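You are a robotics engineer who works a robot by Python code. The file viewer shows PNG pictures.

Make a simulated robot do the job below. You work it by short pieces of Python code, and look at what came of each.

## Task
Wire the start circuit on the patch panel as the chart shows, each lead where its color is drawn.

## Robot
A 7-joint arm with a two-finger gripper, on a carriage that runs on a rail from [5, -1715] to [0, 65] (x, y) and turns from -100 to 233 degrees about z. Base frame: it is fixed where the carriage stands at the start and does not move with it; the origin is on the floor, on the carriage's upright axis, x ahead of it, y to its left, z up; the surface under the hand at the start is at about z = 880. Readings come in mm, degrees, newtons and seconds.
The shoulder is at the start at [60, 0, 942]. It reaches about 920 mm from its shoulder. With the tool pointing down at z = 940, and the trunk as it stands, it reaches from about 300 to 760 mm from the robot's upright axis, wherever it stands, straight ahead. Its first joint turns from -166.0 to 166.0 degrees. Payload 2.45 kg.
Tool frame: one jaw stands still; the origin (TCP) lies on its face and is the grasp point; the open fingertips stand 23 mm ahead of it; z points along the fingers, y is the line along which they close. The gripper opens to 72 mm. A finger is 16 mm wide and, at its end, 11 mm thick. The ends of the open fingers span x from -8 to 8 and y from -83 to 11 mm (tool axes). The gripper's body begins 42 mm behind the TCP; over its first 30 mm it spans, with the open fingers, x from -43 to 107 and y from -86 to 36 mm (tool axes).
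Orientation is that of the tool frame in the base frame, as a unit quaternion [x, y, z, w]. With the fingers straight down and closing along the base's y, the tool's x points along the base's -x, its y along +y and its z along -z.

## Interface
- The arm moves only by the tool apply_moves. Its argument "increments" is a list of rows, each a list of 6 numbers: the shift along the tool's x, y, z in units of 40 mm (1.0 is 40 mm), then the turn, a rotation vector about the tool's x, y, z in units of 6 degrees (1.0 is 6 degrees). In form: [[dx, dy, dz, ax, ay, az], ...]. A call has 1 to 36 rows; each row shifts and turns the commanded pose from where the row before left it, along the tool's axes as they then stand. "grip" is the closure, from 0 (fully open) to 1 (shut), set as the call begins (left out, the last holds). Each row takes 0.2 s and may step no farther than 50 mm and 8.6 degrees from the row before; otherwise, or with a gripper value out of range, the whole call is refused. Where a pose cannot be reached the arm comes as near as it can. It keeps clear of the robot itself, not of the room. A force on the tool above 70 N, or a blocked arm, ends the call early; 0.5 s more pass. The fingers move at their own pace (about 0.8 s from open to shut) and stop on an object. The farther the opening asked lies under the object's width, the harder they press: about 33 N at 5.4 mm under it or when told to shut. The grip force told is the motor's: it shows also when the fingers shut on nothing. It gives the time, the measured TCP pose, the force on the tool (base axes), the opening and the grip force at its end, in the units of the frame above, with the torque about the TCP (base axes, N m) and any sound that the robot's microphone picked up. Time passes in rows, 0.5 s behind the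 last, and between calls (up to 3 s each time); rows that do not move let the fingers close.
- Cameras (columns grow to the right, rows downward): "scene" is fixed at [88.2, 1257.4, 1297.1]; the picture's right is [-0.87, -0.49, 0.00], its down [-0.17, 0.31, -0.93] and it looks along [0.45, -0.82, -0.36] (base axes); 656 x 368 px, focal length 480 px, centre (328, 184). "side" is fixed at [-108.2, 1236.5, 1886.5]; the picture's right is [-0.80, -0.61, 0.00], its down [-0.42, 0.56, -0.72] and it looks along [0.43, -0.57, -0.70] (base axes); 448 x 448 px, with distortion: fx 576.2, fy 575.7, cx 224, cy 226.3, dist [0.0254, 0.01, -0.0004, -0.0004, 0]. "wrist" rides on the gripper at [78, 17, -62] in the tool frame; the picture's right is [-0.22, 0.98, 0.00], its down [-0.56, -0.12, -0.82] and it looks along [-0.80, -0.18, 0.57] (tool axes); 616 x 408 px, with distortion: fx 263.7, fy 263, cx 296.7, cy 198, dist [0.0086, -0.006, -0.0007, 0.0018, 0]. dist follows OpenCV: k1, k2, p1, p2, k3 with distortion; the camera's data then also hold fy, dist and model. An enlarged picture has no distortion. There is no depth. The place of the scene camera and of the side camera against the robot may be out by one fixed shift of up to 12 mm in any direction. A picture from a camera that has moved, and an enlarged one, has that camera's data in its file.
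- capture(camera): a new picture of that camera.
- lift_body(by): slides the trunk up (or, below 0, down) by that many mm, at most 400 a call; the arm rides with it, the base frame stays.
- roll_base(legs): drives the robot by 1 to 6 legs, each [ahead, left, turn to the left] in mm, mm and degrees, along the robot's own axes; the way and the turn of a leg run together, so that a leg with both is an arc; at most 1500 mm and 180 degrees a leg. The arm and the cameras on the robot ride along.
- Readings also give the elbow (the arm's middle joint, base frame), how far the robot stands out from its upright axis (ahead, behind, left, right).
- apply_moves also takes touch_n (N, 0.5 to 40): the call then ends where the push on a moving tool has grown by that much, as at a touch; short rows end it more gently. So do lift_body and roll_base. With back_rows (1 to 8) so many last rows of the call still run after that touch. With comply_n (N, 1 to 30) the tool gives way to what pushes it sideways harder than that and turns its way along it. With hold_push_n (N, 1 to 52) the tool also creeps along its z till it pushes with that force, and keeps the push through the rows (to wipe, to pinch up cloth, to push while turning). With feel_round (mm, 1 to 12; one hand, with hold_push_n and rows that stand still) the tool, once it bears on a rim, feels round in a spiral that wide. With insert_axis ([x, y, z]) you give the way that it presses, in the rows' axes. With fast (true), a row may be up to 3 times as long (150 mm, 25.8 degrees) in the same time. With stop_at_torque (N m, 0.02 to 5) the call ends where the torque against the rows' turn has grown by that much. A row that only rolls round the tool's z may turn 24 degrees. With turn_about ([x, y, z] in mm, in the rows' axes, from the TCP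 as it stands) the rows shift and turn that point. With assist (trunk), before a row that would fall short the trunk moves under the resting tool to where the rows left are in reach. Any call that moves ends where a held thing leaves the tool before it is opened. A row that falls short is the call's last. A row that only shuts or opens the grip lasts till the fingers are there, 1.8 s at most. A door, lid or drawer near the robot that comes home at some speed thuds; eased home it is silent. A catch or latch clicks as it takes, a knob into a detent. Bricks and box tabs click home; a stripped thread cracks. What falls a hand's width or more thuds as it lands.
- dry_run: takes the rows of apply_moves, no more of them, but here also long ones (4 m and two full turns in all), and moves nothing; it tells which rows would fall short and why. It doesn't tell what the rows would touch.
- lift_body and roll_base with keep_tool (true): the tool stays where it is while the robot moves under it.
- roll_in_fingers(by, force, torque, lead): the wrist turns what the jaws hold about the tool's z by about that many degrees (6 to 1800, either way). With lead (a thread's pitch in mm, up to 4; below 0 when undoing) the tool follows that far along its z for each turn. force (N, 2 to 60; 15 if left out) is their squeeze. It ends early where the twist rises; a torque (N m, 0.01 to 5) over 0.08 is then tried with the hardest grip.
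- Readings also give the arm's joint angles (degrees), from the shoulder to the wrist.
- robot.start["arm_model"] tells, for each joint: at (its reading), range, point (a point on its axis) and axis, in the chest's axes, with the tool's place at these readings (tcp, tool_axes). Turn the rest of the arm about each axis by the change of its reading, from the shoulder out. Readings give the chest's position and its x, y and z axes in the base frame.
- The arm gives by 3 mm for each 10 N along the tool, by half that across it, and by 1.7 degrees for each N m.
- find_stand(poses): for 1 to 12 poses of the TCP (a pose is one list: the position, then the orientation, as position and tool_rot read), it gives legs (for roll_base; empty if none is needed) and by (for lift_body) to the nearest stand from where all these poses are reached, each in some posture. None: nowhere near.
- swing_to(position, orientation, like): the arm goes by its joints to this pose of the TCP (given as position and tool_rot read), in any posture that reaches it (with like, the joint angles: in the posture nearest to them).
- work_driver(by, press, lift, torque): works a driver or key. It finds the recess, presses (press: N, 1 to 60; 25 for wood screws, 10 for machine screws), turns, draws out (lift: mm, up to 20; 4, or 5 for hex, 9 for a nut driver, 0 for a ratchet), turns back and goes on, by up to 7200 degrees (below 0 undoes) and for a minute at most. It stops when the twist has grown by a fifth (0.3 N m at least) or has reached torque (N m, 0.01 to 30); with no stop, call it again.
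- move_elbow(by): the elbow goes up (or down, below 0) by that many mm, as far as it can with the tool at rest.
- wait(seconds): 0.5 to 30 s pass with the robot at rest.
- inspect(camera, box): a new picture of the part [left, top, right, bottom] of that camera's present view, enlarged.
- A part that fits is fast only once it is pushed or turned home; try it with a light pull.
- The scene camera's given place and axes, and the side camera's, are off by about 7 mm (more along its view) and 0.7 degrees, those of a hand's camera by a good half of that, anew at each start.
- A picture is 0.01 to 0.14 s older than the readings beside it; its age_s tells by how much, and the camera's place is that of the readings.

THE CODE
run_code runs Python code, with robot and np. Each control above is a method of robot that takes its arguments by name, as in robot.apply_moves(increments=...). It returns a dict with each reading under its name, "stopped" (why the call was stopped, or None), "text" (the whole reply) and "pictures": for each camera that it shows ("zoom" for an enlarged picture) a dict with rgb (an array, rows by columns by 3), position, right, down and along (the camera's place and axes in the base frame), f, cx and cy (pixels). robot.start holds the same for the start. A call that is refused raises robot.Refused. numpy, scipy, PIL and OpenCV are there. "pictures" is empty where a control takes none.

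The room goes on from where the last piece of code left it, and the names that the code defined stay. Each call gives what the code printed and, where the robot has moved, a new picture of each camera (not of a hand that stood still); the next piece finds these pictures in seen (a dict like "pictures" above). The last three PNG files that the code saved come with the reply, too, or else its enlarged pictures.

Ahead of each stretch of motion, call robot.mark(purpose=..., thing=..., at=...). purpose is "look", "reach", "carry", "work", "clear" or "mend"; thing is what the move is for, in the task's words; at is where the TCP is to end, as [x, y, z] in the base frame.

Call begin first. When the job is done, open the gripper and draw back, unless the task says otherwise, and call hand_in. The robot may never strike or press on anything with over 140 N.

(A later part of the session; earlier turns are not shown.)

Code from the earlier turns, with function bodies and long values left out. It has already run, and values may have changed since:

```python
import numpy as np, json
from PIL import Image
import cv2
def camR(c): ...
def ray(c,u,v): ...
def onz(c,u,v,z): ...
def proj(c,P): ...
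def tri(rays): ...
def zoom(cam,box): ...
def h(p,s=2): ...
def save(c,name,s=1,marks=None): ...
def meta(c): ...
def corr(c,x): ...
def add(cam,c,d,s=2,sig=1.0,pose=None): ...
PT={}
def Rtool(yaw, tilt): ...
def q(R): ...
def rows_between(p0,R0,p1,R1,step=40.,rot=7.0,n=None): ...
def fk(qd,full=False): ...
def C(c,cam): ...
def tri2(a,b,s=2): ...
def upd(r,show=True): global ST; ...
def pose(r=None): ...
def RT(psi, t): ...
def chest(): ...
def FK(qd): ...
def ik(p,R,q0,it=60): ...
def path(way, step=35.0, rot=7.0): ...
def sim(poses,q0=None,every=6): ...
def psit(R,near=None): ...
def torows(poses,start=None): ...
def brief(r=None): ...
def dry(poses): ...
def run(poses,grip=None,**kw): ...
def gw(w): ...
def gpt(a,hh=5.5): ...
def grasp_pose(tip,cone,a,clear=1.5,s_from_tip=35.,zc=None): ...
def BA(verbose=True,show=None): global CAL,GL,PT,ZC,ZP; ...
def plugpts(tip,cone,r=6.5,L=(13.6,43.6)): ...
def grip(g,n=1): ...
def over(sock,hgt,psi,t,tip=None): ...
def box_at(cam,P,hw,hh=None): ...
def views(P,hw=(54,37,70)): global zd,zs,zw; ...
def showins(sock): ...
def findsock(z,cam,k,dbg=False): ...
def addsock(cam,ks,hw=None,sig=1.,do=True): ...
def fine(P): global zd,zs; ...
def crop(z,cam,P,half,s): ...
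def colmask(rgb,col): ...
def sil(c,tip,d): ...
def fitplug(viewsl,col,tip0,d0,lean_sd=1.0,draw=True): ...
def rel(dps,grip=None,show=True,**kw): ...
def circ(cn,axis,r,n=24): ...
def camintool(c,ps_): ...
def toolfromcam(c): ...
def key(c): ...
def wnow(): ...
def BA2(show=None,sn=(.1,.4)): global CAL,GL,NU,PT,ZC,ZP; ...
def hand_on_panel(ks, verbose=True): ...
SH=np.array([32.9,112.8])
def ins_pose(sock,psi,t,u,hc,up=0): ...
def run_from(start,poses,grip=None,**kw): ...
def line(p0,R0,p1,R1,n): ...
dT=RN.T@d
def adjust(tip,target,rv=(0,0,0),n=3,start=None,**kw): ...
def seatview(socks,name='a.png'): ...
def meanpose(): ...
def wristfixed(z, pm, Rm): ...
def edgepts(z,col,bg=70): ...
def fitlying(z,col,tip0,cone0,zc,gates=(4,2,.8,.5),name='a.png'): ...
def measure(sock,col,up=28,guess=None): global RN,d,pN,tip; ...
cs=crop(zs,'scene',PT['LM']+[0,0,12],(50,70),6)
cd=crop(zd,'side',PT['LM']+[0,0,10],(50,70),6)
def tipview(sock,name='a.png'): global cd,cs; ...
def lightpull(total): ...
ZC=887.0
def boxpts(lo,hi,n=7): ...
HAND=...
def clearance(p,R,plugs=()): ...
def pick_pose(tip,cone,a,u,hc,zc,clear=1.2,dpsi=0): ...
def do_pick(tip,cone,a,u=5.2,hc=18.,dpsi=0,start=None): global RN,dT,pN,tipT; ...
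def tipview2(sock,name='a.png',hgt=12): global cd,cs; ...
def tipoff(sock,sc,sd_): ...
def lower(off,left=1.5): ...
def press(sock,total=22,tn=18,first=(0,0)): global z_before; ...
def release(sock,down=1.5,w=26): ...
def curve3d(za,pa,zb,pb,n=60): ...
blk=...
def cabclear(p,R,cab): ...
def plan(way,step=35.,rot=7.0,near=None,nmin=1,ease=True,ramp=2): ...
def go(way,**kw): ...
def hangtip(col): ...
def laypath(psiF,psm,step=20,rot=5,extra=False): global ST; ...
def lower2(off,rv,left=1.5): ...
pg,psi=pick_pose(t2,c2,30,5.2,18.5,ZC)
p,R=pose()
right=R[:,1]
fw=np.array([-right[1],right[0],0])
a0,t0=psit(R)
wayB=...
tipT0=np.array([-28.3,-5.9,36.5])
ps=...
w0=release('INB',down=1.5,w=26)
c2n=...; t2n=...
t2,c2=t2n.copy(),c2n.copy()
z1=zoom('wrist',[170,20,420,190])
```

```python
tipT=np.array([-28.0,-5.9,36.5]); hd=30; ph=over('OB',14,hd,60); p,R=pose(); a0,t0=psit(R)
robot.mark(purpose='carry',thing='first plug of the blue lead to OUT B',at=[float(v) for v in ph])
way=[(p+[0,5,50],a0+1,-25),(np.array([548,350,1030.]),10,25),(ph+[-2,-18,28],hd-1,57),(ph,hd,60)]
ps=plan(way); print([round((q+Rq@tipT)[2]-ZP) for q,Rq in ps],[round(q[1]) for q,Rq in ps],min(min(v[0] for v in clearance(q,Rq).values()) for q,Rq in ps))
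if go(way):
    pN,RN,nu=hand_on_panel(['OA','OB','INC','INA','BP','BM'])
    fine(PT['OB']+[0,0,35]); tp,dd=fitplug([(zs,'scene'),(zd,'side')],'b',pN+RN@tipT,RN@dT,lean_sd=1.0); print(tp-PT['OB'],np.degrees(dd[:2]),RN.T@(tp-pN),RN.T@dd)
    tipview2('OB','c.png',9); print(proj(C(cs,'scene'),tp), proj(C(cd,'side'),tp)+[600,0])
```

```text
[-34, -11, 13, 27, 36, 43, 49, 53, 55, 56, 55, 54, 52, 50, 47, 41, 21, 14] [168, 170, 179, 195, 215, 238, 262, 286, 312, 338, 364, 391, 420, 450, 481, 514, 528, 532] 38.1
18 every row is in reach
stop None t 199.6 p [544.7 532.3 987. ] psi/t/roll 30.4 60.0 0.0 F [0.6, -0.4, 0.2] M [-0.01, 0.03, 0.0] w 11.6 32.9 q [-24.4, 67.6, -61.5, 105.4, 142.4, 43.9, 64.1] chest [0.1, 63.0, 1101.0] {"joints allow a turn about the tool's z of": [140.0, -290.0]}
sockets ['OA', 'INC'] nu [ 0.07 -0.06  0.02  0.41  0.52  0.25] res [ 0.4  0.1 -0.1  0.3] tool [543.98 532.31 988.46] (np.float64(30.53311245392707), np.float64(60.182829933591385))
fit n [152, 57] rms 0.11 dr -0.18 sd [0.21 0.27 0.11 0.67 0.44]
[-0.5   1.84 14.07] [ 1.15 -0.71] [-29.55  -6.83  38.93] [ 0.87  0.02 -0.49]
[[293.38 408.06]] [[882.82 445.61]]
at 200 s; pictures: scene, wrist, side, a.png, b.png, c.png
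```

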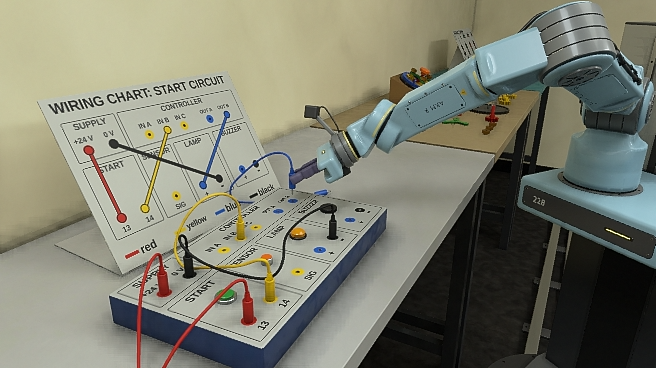

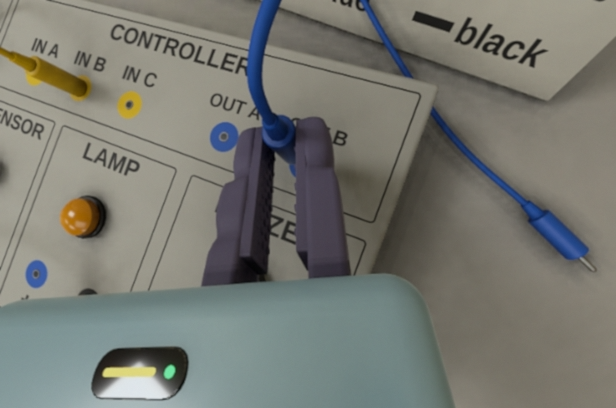

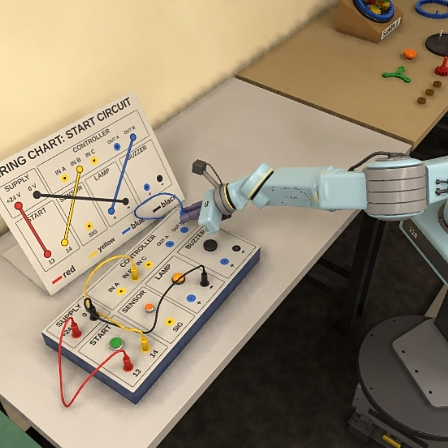

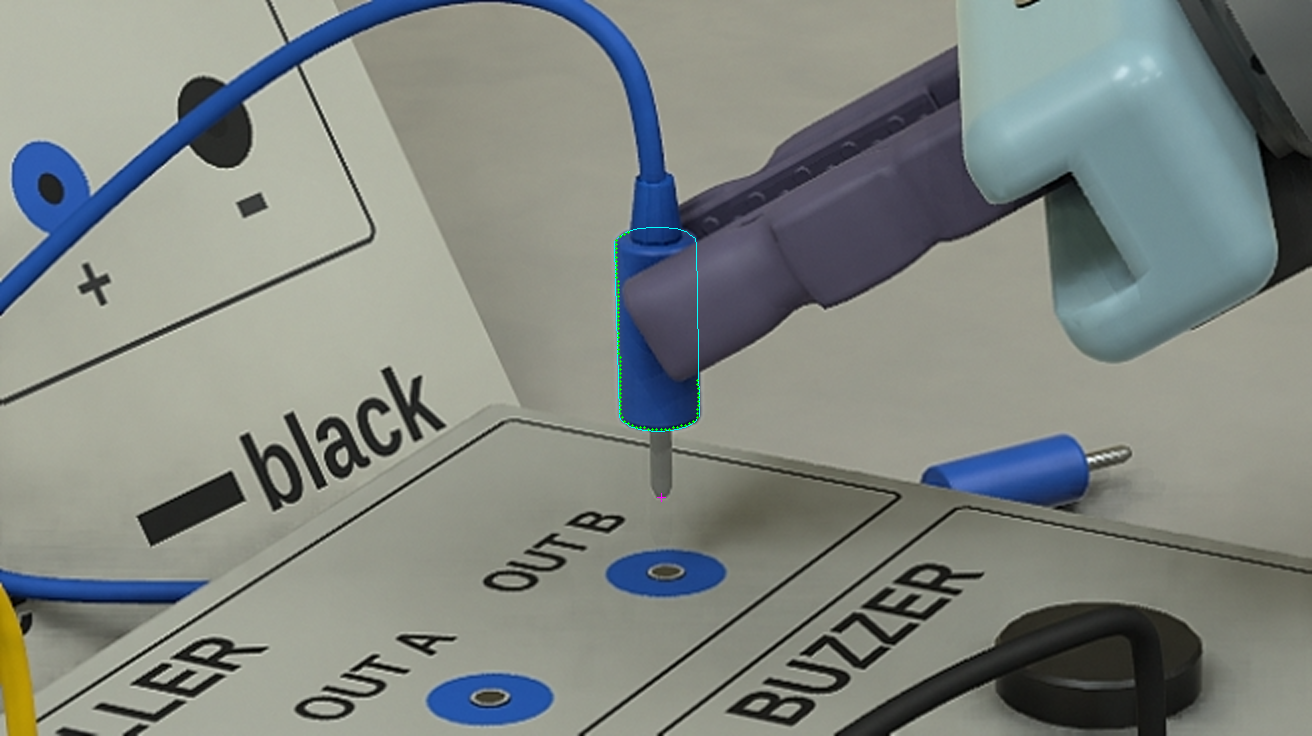

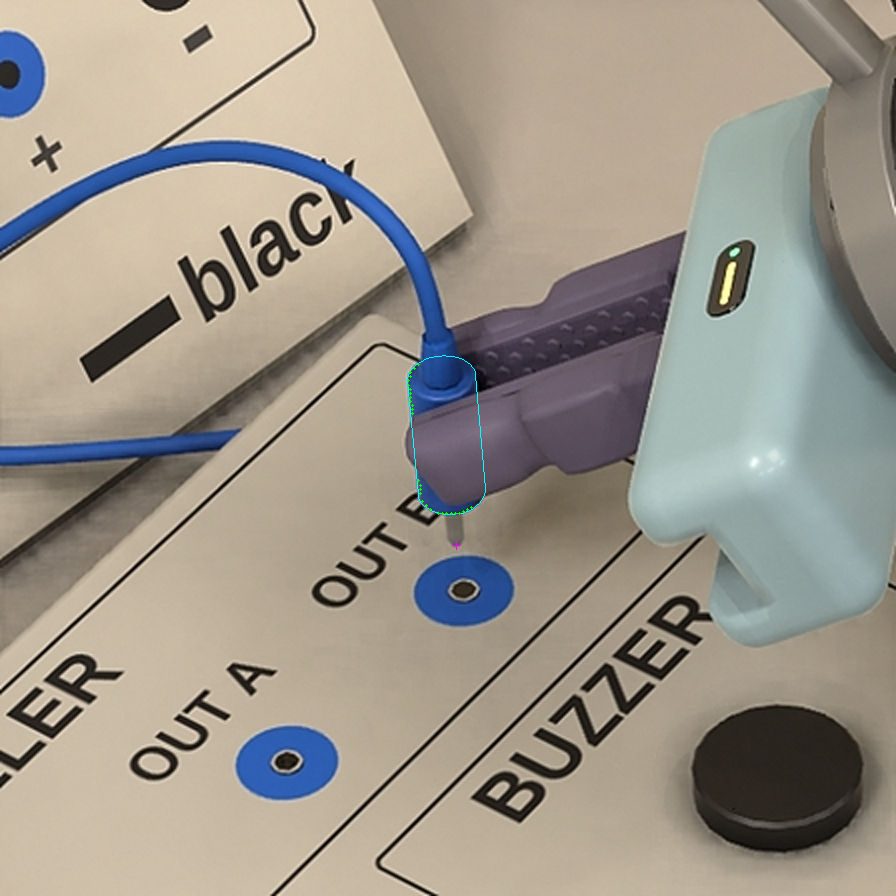

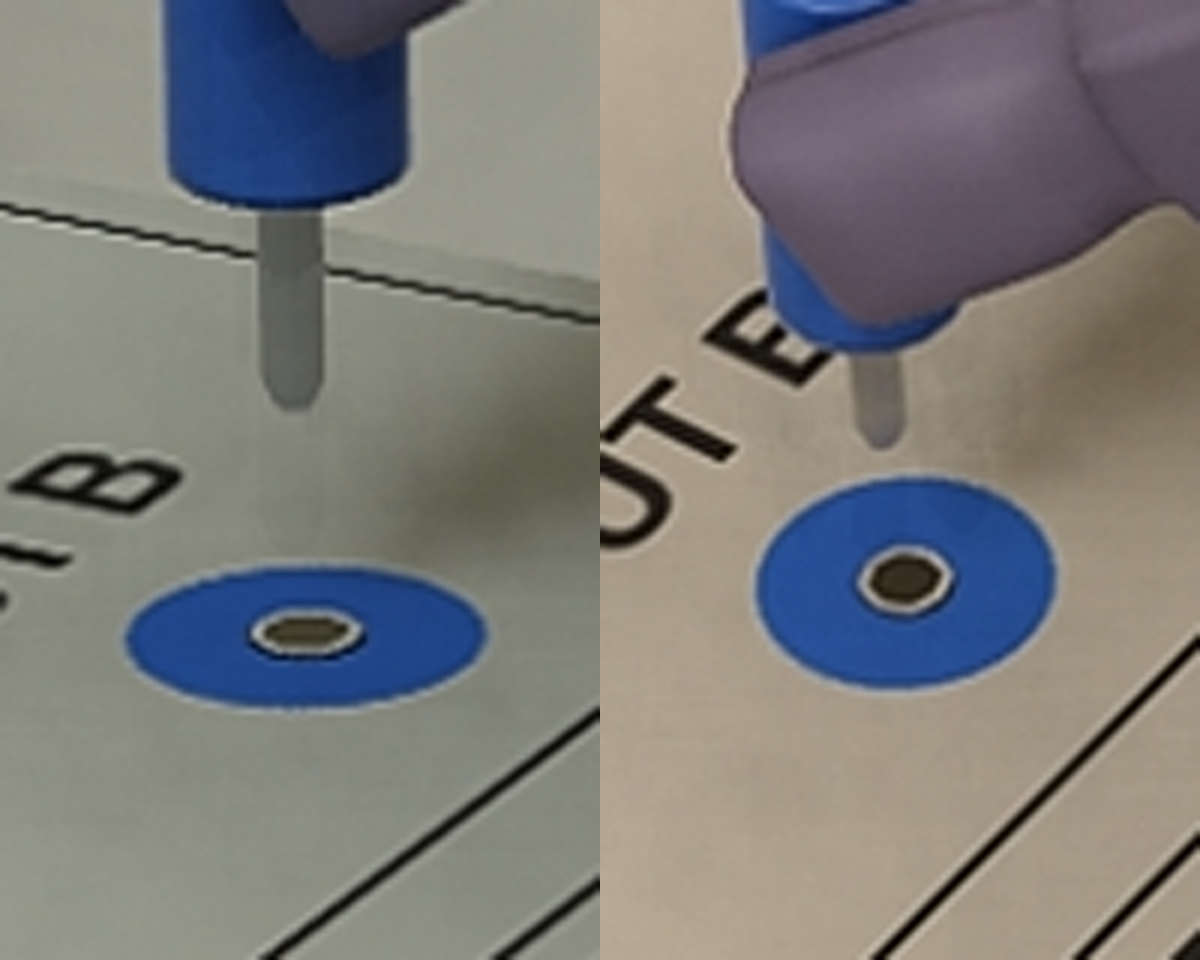

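```python
off=tipoff('OB',(294,406),(880,440)); lower(off,left=1.6); tipview('OB')
```

```text
tip off [-0.22  1.53 14.03] [0.14, 0.14]
stop None t 200.5 p [545.3 530.9 974.7] psi/t/roll 30.4 60.0 -0.1 F [0.8, -0.5, -0.7] M [0.01, 0.0, 0.04] w 11.6 32.8 q [-24.1, 69.2, -61.3, 105.4, 143.5, 45.0, 63.6] chest [0.1, 63.0, 1101.0] {"joints allow a turn about the tool's z of": [140.0, -290.0]}
at 201 s; pictures: scene, wrist, side, a.png
```

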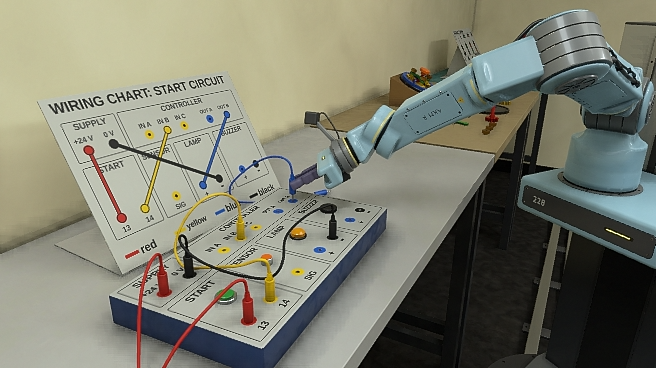

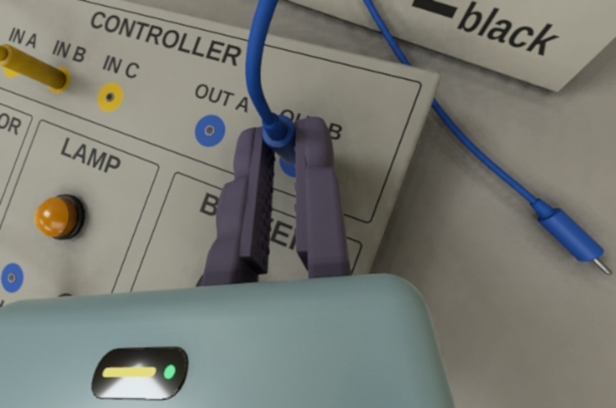

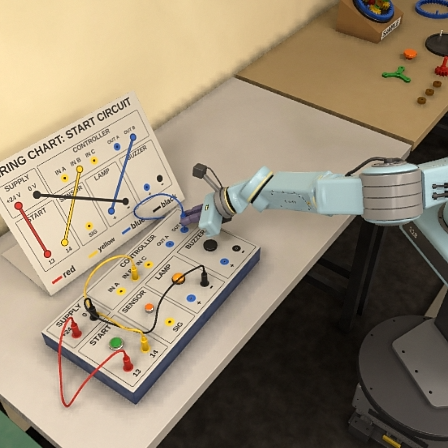

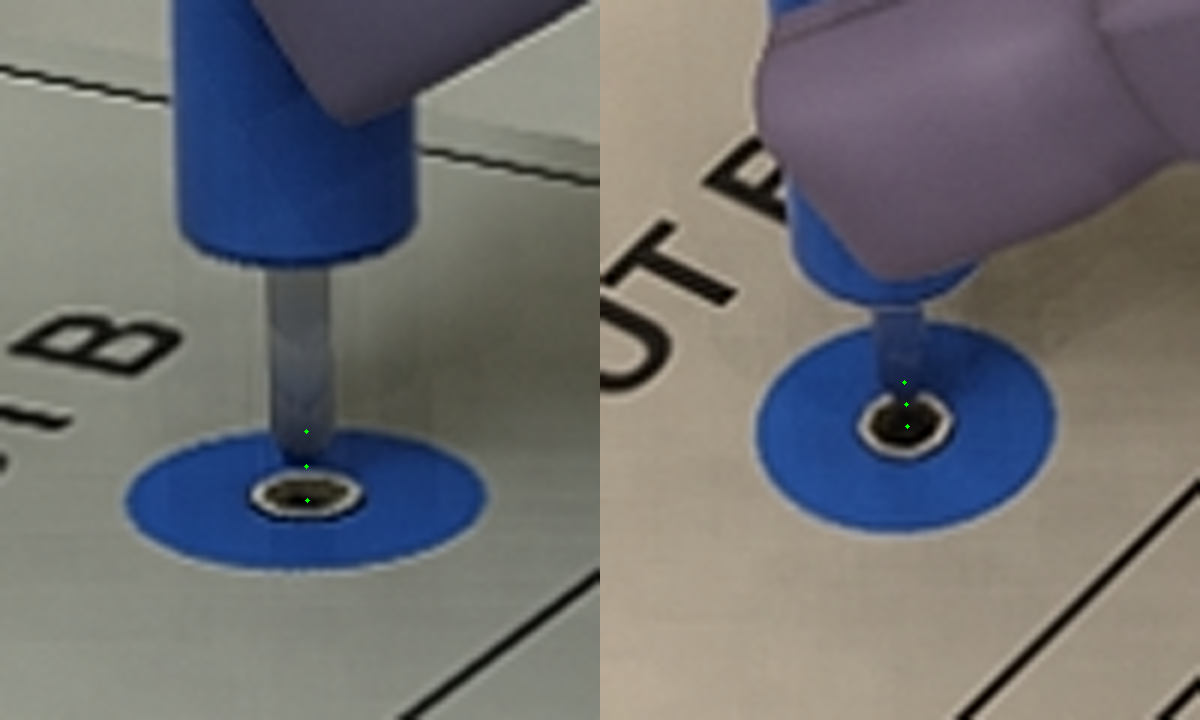

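```python
off=tipoff('OB',(303,461),(902,400))
press('OB',22,first=(float(np.clip(-off[0],-.4,.4))*.7,float(np.clip(-off[1],-.4,.4))*.7)); seatview(['OB'])
```

```text
tip off [0.22 0.04 2.26] [0.03, 0.03]
stop None t 203.5 p [544.5 531.4 959.8] psi/t/roll 30.4 61.2 -0.5 F [-1.3, 0.4, 17.4] M [0.3, -0.18, 0.06] w 11.6 33.1 q [-24.4, 72.1, -61.3, 105.3, 147.0, 47.1, 62.5] chest [-1.2, 63.3, 1101.1] {'mean force': [-1.86, 2.85, 16.95], "joints allow a turn about the tool's z of": [140.0, -290.0], 'heard': 'snap'}
sank 14.900000000000091
at 204 s; pictures: scene, wrist, side, a.png
```

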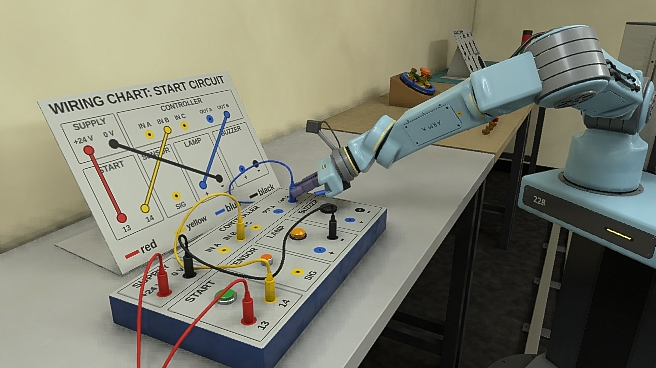

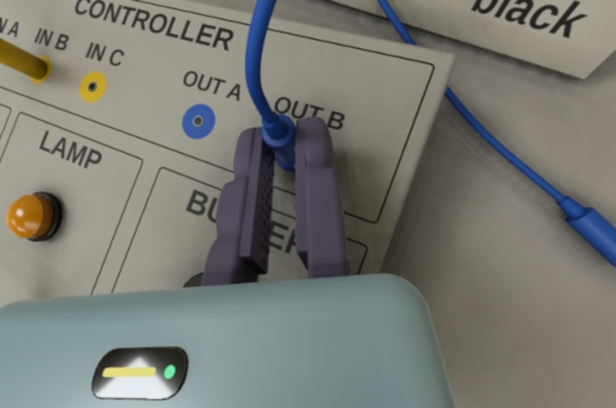

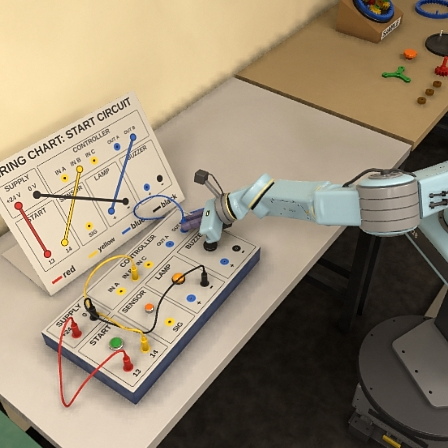

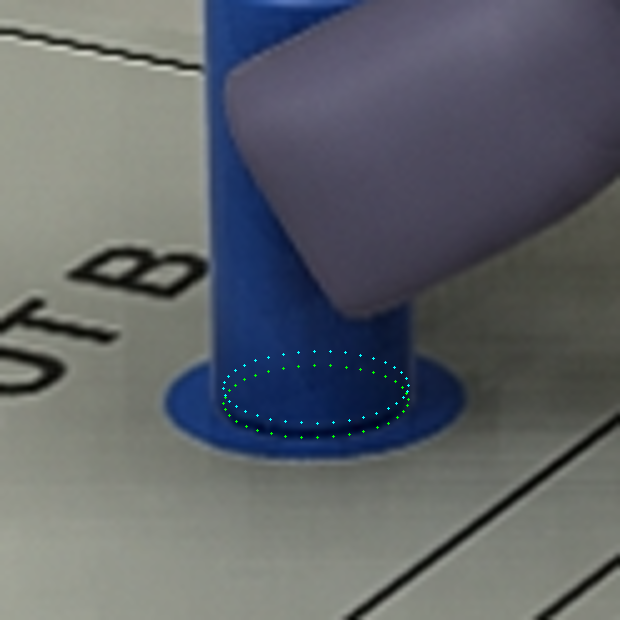

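```python
lightpull(8.2); seatview(['OB'])
pN,RN,nu=hand_on_panel(['OA','INC'])
z1=zoom('wrist',[376,110,616,290]); save(z1,'b.png',2)
z7=zoom('scene',[220,145,350,218]); save(z7,'c.png',2)
```

```text
stop None t 204.6 p [544.8 531.8 960.2] psi/t/roll 30.3 60.0 -0.2 F [-1.0, 1.7, -2.5] M [0.06, 0.03, 0.04] w 11.6 32.9 q [-24.1, 71.0, -60.8, 105.1, 145.4, 45.6, 63.1] chest [-0.2, 63.5, 1101.1] {'mean force': [-1.37, 2.59, -1.73], "joints allow a turn about the tool's z of": [140.0, -290.0]}
sockets ['OA', 'INC'] nu [ 0.07  0.01  0.06  0.48  0.85 -0.04] res [ 1.2  0.3 -1.   0.3] tool [544.36 531.59 960.05] (np.float64(30.291291129730812), np.float64(60.13385333312767))
at 205 s; pictures: scene, wrist, side, a.png, b.png, c.png
```

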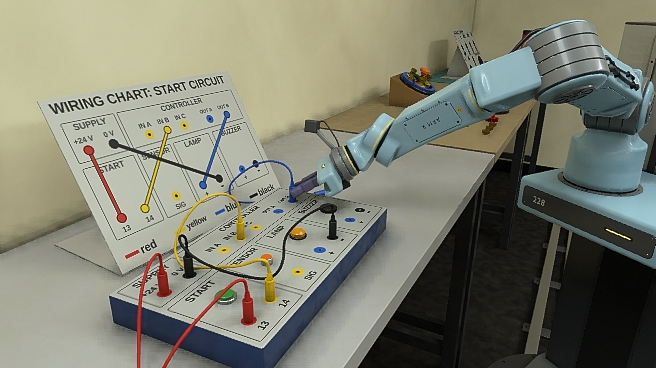

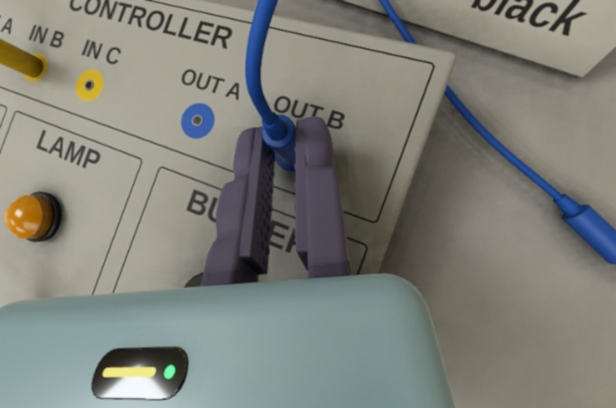

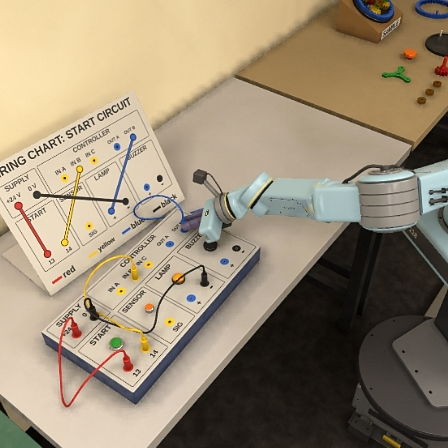

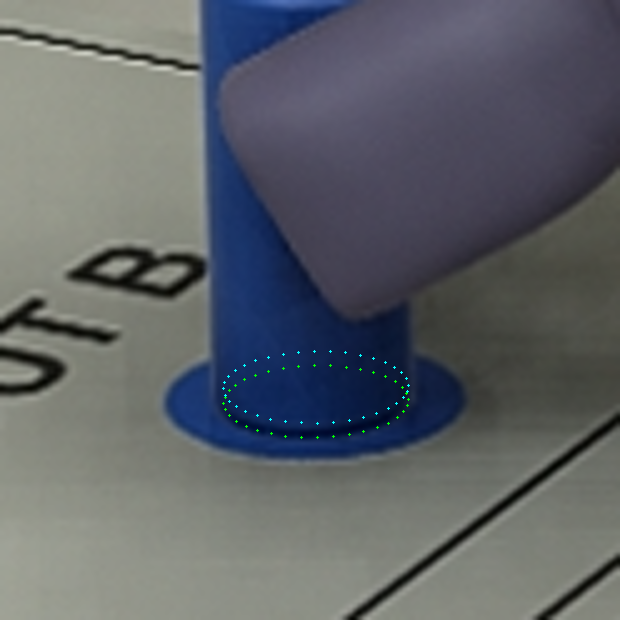

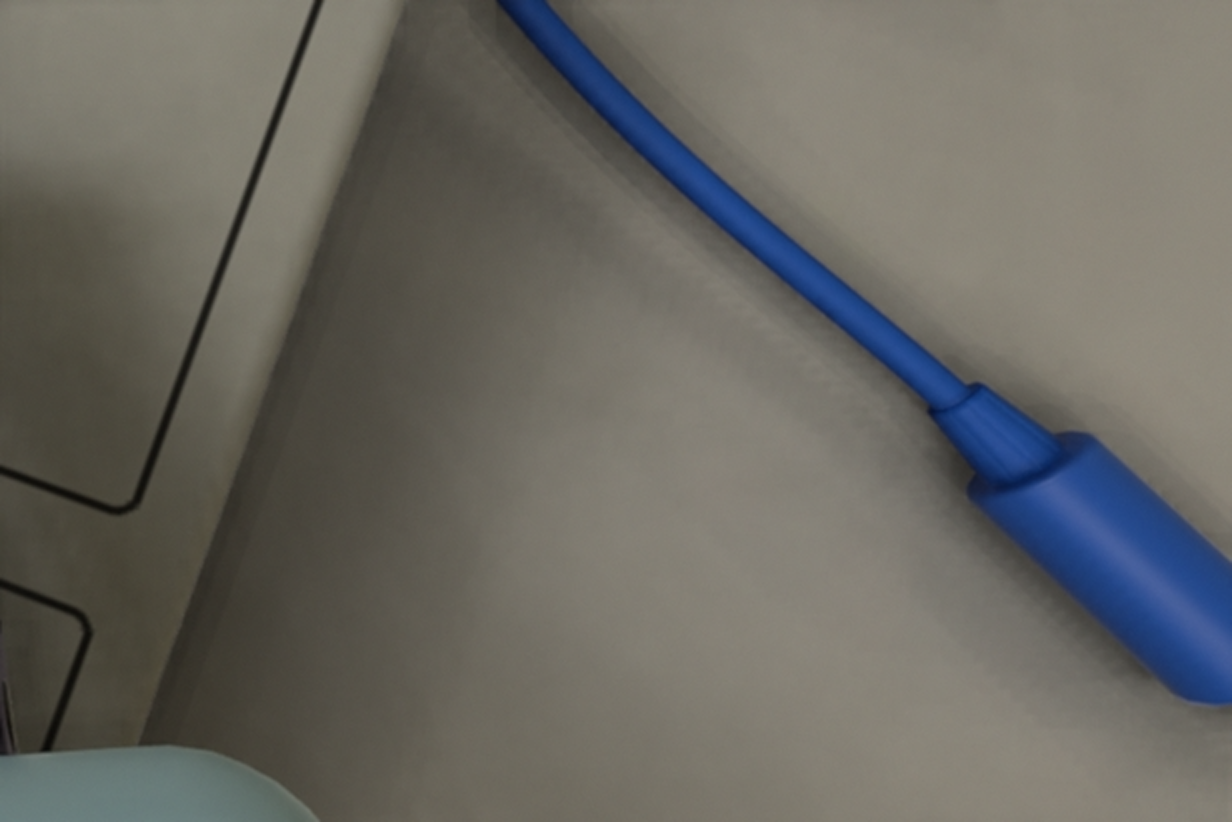

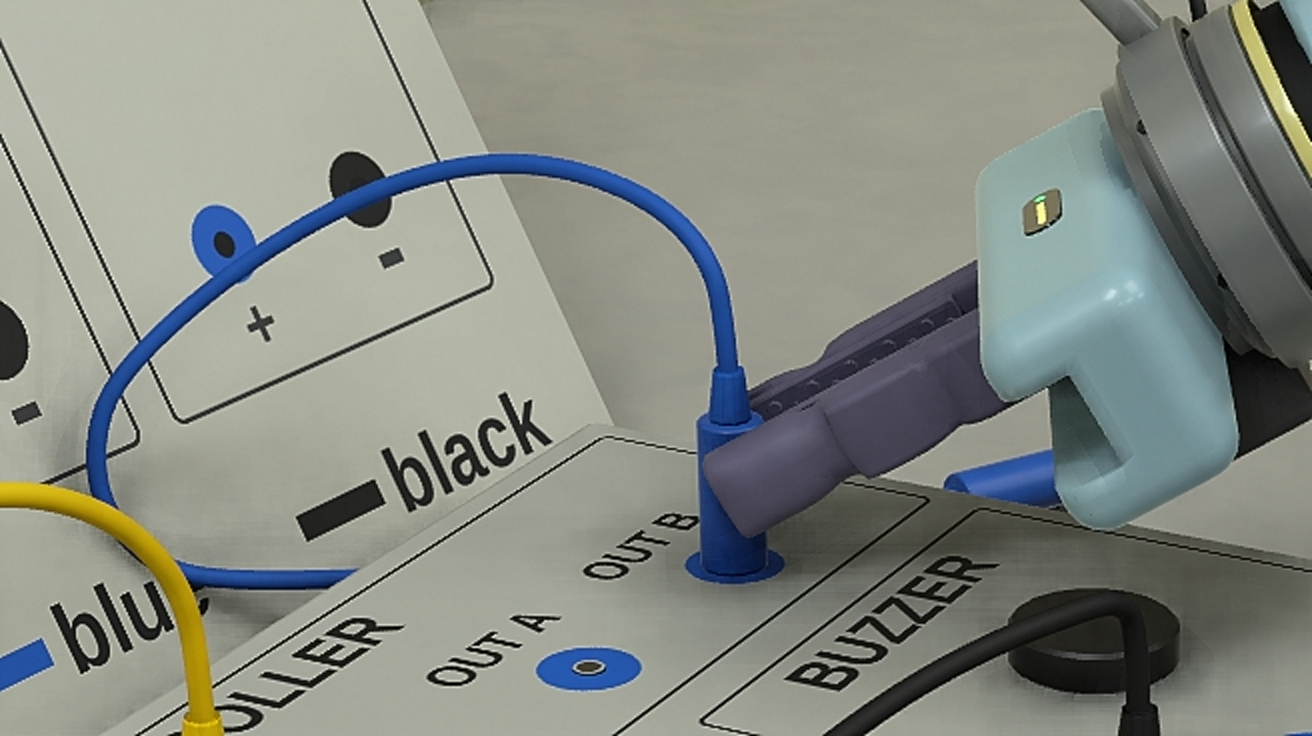

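```python
cw=C(wristfixed(z1,pN,RN),'wrist')
c2=onz(cw,*h((955,396)),ZC); b2=onz(cw,*h((1210,645)),ZC); d=(c2-b2)/np.linalg.norm(c2-b2); t2=c2-53.3*d
print(c2,t2,np.degrees(np.arctan2(d[1],d[0])))
print('cable',[onz(cw,*h(uv),882.7).round(0) for uv in((520,0),(640,130),(800,270))])
zf=zoom('wrist',[376,0,616,160]); cf=C(wristfixed(zf,pN,RN),'wrist')
base=robot.capture(camera='wrist')['pictures']['wrist']; cb=C(wristfixed(base,pN,RN),'wrist')
print('chart corner',onz(cb,583,75,881),onz(cb,350,2,881))
for a in (20,25,30):
    pg,psi=pick_pose(t2,c2,a,5.2,18.5,ZC); R=RT(psi,-a); W=pg+HAND['cam']@R.T
    print(a,pg,psi,clearance(pg,R,['OB']),W.min(0),W.max(0),'reach',np.linalg.norm(pg-R[:,2]*181.6-[*SH,1100]))
z6=zoom('side',[120,160,240,280]); save(z6,'a.png',2)
```

```text
[593.16 414.37 887.  ] [568.28 367.24 887.  ] 62.167883807001836
cable [array([625., 475., 883.]), array([613., 455., 883.]), array([603., 432., 883.])]
chart corner [664.63 423.56 881.  ] [672.99 566.2  881.  ]
20 [593.45 398.75 906.15] 62.16788380700187 {'body': [24.7, 57.9, ('OB', 63.1)], 'box': [96.2, 77.0, ('OB', 131.4)], 'cam': [25.6, 44.8, ('OB', 99.1)], 'ring': [54.1, 86.3, ('OB', 88.8)], 'fing': [59.4, 1.3, ('OB', 104.4)]} [640.4  464.11 925.29] [682.41 505.15 959.38] reach 681.3972575579393
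25 [594.32 400.39 906.03] 62.16788380700187 {'body': [19.9, 54.7, ('OB', 56.1)], 'box': [90.8, 77.0, ('OB', 124.3)], 'cam': [24.5, 35.8, ('OB', 98.3)], 'ring': [46.0, 80.6, ('OB', 81.9)], 'fing': [54.7, 1.3, ('OB', 100.3)]} [642.9  469.   916.31] [684.21 508.39 949.07] reach 695.6430120070871
30 [595.15 401.96 905.72] 62.16788380700187 {'body': [14.9, 51.1, ('OB', 49.5)], 'box': [84.9, 76.4, ('OB', 117.6)], 'cam': [23.8, 26.6, ('OB', 97.8)], 'ring': [37.8, 74.3, ('OB', 76.0)], 'fing': [50.2, 1.3, ('OB', 96.6)]} [645.01 473.21 907.08] [685.54 510.7  938.24] reach 709.5483702169843
at 205 s; pictures: a.png
```

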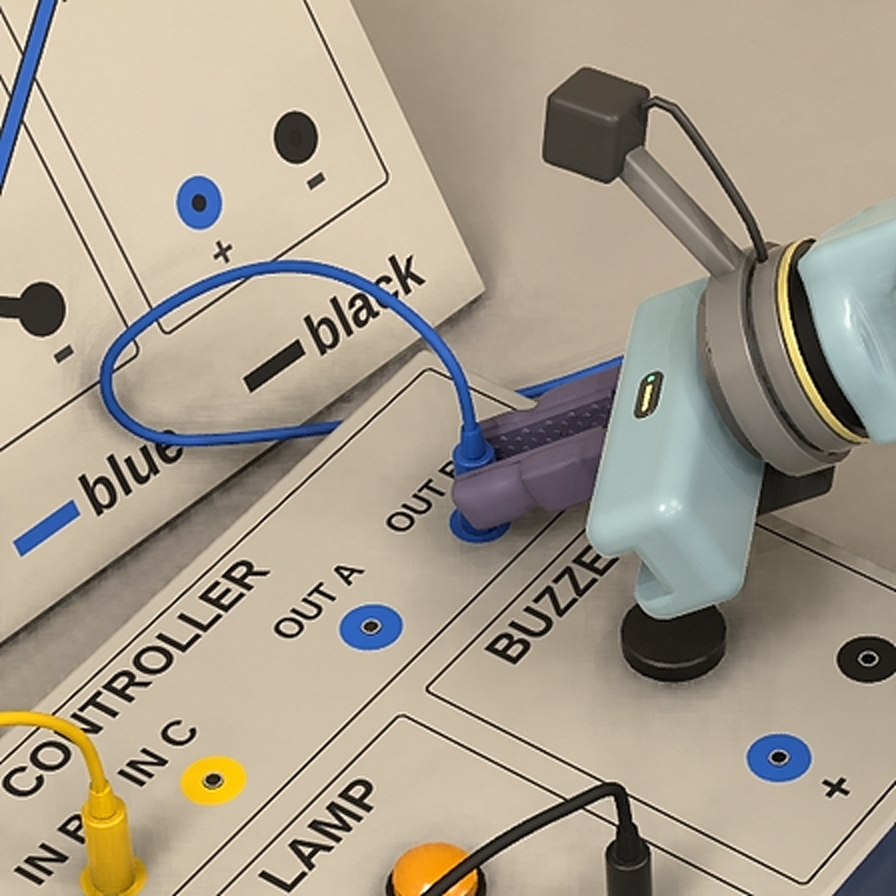

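```python
za=zoom('scene',[200,55,260,89]); zb=zoom('side',[113,72,153,112])
A=cv2.resize(np.ascontiguousarray(za['rgb']),None,fx=1,fy=1); B=zb['rgb']
H=max(A.shape[0],B.shape[0]); pad=lambda im:np.vstack([im,np.zeros((H-im.shape[0],im.shape[1],3),np.uint8)])
Image.fromarray(np.hstack([pad(A),pad(B)])).save('a.png'); print(A.shape,B.shape)
```

```text
(368, 656, 3) (448, 448, 3)
at 205 s; pictures: a.png
```

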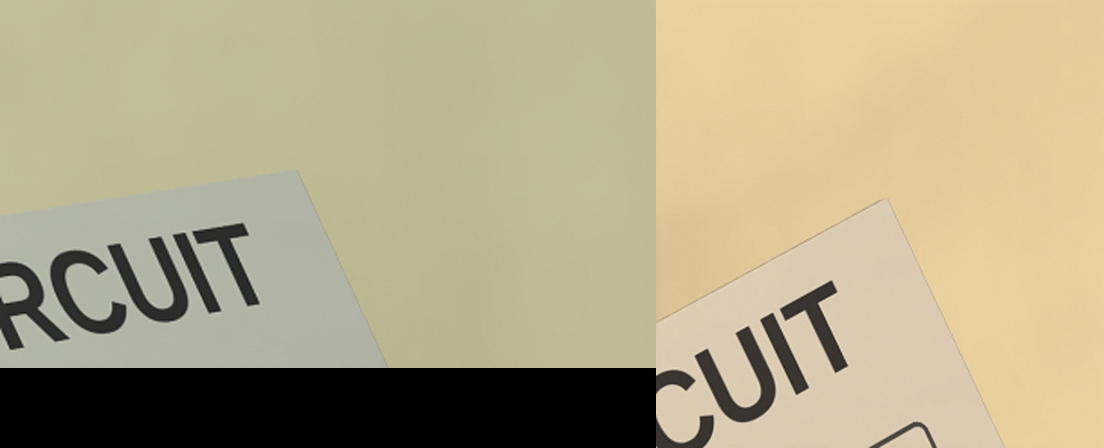

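```python
top,e=tri2((zb,(887-656,199)),(za,(298,170)),s=1); print('top',top,e)
bot=onz(C(z6,'side'),*h((485,290)),883); bot2=onz(C(z6,'side'),*h((0,640)),883); print(bot,bot2)
nC=np.cross(bot2-bot,top-bot); nC/=np.linalg.norm(nC); nC*=-np.sign(nC[0]); print('n',nC)
def chartclear(p,R):
    o={k:round(float(((p+v@R.T-bot)@nC).min())) for k,v in HAND.items()}; o['wrist']=round(float((p-R[:,2]*181.6-bot)@nC-55)); return o
# the blue loop
pts=[((472,420),(728,360)),((400,300),(640,195)),((280,266),(470,160)),((130,330),(150,340)),((108,395),(97,460)),((170,440),(190,575))]
blu=np.array([tri2((z6,a_),(z7,b_))[0] for a_,b_ in pts]); print(blu.round(0))
blu=np.vstack([np.linspace(blu[i],blu[i+1],6) for i in range(len(blu)-1)])
for a,dp in ((20,0),(15,0),(15,6),(12,0),(12,6),(10,0),(10,8)):
    pg,psi=pick_pose(t2,c2,a,5.2,18.5,ZC,dpsi=dp); R=RT(psi,-a); cl=clearance(pg,R,['OB'])
    print(a,dp,'panel body/cam',cl['body'][0],cl['cam'][0],'chart',chartclear(pg,R),'loop',cabclear(pg,R,blu))
```

```text
top [ 810.33  416.48 1144.47] [0.17, 0.17]
[661.89 424.84 883.  ] [676.56 645.75 883.  ]
n [-0.87  0.06  0.49]
[[ 559.  544.  970.]
 [ 587.  538.  998.]
 [ 619.  553. 1005.]
 [ 679.  571.  961.]
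 [ 684.  580.  937.]
 [ 678.  563.  907.]]
20 0 panel body/cam 24.7 25.6 chart {'body': 45, 'box': 85, 'cam': 11, 'ring': 62, 'fing': 48, 'wrist': 77} loop {'body': 68.0, 'box': 125.0, 'cam': 65.0, 'ring': 76.0, 'fing': 112.0, 'wrist': 70, 'reach': 685}
15 0 panel body/cam 29.7 26.9 chart {'body': 48, 'box': 87, 'cam': 18, 'ring': 66, 'fing': 48, 'wrist': 85} loop {'body': 76.0, 'box': 134.0, 'cam': 69.0, 'ring': 83.0, 'fing': 116.0, 'wrist': 82, 'reach': 672}
15 6 panel body/cam 35.2 17.1 chart {'body': 49, 'box': 85, 'cam': 26, 'ring': 67, 'fing': 47, 'wrist': 88} loop {'body': 84.0, 'box': 134.0, 'cam': 62.0, 'ring': 81.0, 'fing': 118.0, 'wrist': 80, 'reach': 670}
12 0 panel body/cam 32.7 28.6 chart {'body': 50, 'box': 88, 'cam': 22, 'ring': 69, 'fing': 48, 'wrist': 90} loop {'body': 81.0, 'box': 139.0, 'cam': 71.0, 'ring': 88.0, 'fing': 119.0, 'wrist': 90, 'reach': 663}
12 6 panel body/cam 38.3 19.8 chart {'body': 50, 'box': 86, 'cam': 30, 'ring': 70, 'fing': 47, 'wrist': 92} loop {'body': 89.0, 'box': 140.0, 'cam': 64.0, 'ring': 86.0, 'fing': 121.0, 'wrist': 88, 'reach': 662}
10 0 panel body/cam 34.7 30.3 chart {'body': 51, 'box': 89, 'cam': 25, 'ring': 70, 'fing': 48, 'wrist': 93} loop {'body': 84.0, 'box': 142.0, 'cam': 72.0, 'ring': 91.0, 'fing': 120.0, 'wrist': 95, 'reach': 658}
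10 8 panel body/cam 42.4 19.8 chart {'body': 51, 'box': 85, 'cam': 36, 'ring': 71, 'fing': 47, 'wrist': 95} loop {'body': 95.0, 'box': 143.0, 'cam': 63.0, 'ring': 89.0, 'fing': 124.0, 'wrist': 92, 'reach': 656}
at 205 s; pictures: none, as the robot has not moved
```

```python
a_b=15; pg,psi=pick_pose(t2,c2,a_b,5.2,20,ZC,dpsi=3); Rg=RT(psi,-a_b); tipB=Rg.T@(t2-pg); tipB[1]=-5.9; print(pg,psi,tipB)
p,R=pose(); right=R[:,1]; fw=np.array([-right[1],right[0],0]); a0,t0=psit(R)
w0=[(p+right*3-fw*9+[0,0,7],a0,t0),(p+right*5-fw*35+[0,0,55],a0,t0-3)]
wayB=[(np.array([535,440,1035.]),45,25),(pg+[-12,-3,85],psi-3,-a_b+5),(pg+[0,0,42],psi,-a_b)]
ps=plan(w0+wayB); print(len(ps),robot.dry_run(increments=torows(ps)[:36])['text'])
print([(round(min(v[0] for v in clearance(q,Rq).values())),min(cabclear(q,Rq,blu)[k] for k in('body','cam','fing','ring')),min(chartclear(q,Rq).values())) for q,Rq in ps])
for hd in (5,15,25,35):
    ph=over('LP',15,hd,90-a_b,tipB); Rh=RT(hd,90-a_b)
    wayC=[(pg,psi,-a_b),(pg+[-4,0,65],psi,-a_b+4),(np.array([520,455,1060.]),50,25),(np.array([405,610,1075.]),hd+6,64),(ph+[-14,-8,35],hd,90-a_b-2),(ph,hd,90-a_b),(ph-[0,0,32],hd,90-a_b)]
    ps=plan(w0+wayB+wayC,step=70,rot=13); print(hd,len(ps),robot.dry_run(increments=torows(ps)[:36])['text'], clearance(ph-[0,0,28],Rh,['LM','S14']),cabclear(ph,Rh,blk))
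```

```text
[593.63 398.65 906.09] 65.16788380700187 [-32.88  -5.9   28.57]
16 every row is in reach
[(17, 12.0, 126), (38, 21.0, 146), (68, 49.0, 170), (75, 60.0, 171), (78, 67.0, 170), (80, 74.0, 167), (82, 81.0, 164), (84, 88.0, 160), (88, 95.0, 154), (88, 102.0, 146), (88, 109.0, 129), (88, 99.0, 110), (87, 85.0, 91), (82, 66.0, 67), (60, 57.0, 48), (51, 56.0, 42)]
5 21 every row is in reach {'body': [28.8, 65.6, ('LM', 49.6), ('S14', 84.1)], 'box': [32.9, 45.7, ('LM', 67.6), ('S14', 151.0)], 'cam': [115.2, 159.7, ('LM', 89.6), ('S14', 182.0)], 'ring': [63.5, 59.5, ('LM', 85.7), ('S14', 145.6)], 'fing': [12.5, 61.4, ('LM', 23.8), ('S14', 108.5)]} {'body': 57.0, 'box': 72.0, 'cam': 100.0, 'ring': 93.0, 'fing': 12.0, 'wrist': 150, 'reach': 587}
15 20 every row is in reach {'body': [22.3, 65.6, ('LM', 41.5), ('S14', 100.5)], 'box': [28.0, 45.7, ('LM', 59.6), ('S14', 162.1)], 'cam': [113.4, 159.7, ('LM', 86.1), ('S14', 188.0)], 'ring': [56.3, 59.5, ('LM', 77.7), ('S14', 161.2)], 'fing': [12.5, 61.4, ('LM', 22.7), ('S14', 108.2)]} {'body': 50.0, 'box': 64.0, 'cam': 97.0, 'ring': 86.0, 'fing': 11.0, 'wrist': 142, 'reach': 559}
25 20 every row is in reach {'body': [17.3, 65.6, ('LM', 33.6), ('S14', 117.1)], 'box': [21.1, 45.7, ('LM', 51.3), ('S14', 172.3)], 'cam': [111.8, 159.7, ('LM', 83.2), ('S14', 193.4)], 'ring': [46.7, 59.5, ('LM', 69.7), ('S14', 175.4)], 'fing': [12.5, 61.4, ('LM', 20.3), ('S14', 109.1)]} {'body': 43.0, 'box': 57.0, 'cam': 94.0, 'ring': 79.0, 'fing': 10.0, 'wrist': 135, 'reach': 534}
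35 20 every row is in reach {'body': [16.8, 65.6, ('LM', 26.2), ('S14', 133.5)], 'box': [12.3, 45.7, ('LM', 42.9), ('S14', 181.6)], 'cam': [110.9, 159.7, ('LM', 80.5), ('S14', 198.0)], 'ring': [35.5, 59.5, ('LM', 62.3), ('S14', 188.3)], 'fing': [12.5, 61.4, ('LM', 16.6), ('S14', 111.3)]} {'body': 37.0, 'box': 50.0, 'cam': 92.0, 'ring': 73.0, 'fing': 10.0, 'wrist': 129, 'reach': 515}
at 205 s; pictures: scene, wrist, side
```

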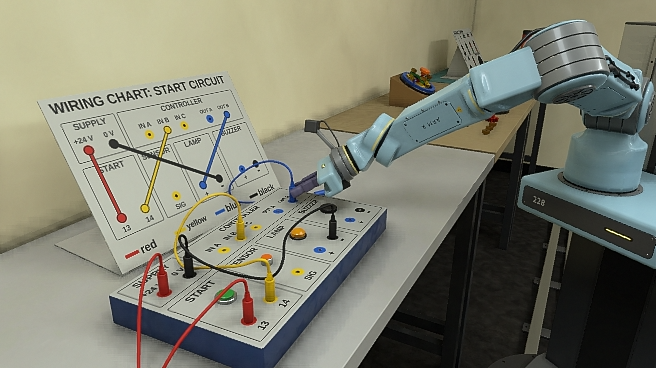

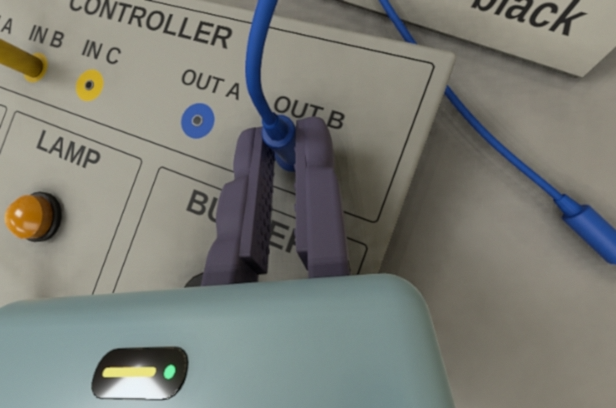

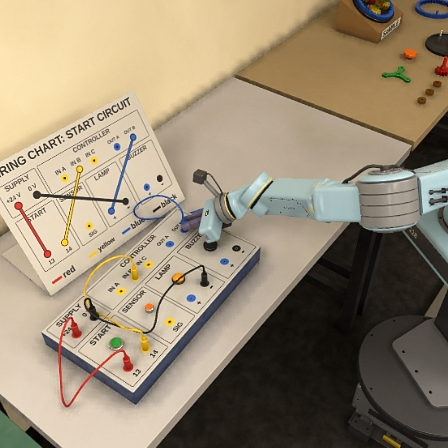

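```python
w0=release('OB',down=0.8,w=26)
robot.mark(purpose='reach',thing='second plug of the blue lead',at=[float(v) for v in pg])
if go(w0+wayB):
    pN,RN,_,_=meanpose(); z1=zoom('wrist',[170,0,420,170]); t2n,c2n=fitlying(wristfixed(z1,pN,RN),'b',t2,c2,ZC); print(t2n,c2n,t2,c2)
    seatview(['OB'],'b.png')
```

```text
stop None t 205.6 p [545.4 531.  960.2] psi/t/roll 30.3 60.0 -0.2 F [-0.5, 0.1, -0.1] M [0.0, -0.01, -0.03] w 26.3 0.1 q [-24.0, 71.0, -60.8, 105.1, 145.4, 45.7, 63.0] chest [-0.3, 63.2, 1101.2] {"joints allow a turn about the tool's z of": [140.0, -290.0]}
16 every row is in reach
stop None t 209.3 p [594.5 400.5 948.9] psi/t/roll 65.0 -14.9 0.0 F [0.2, 0.0, -0.4] M [0.02, 0.01, 0.0] w 26.3 0.1 q [7.1, 69.0, -48.0, 61.5, 8.6, 90.1, 97.0] chest [-0.4, 63.2, 1101.3] {"joints allow a turn about the tool's z of": [130.0, -310.0]}
lying fit n 203 x [ 0.36 -0.78  0.56  1.48 -0.16 -0.26] sd [0.39 0.52 0.66 0.25 0.34 0.08]
[569.23 366.1  887.64] [592.93 413.95 887.49] [568.28 367.24 887.  ] [593.16 414.37 887.  ]
at 209 s; pictures: scene, wrist, side, a.png, b.png
```

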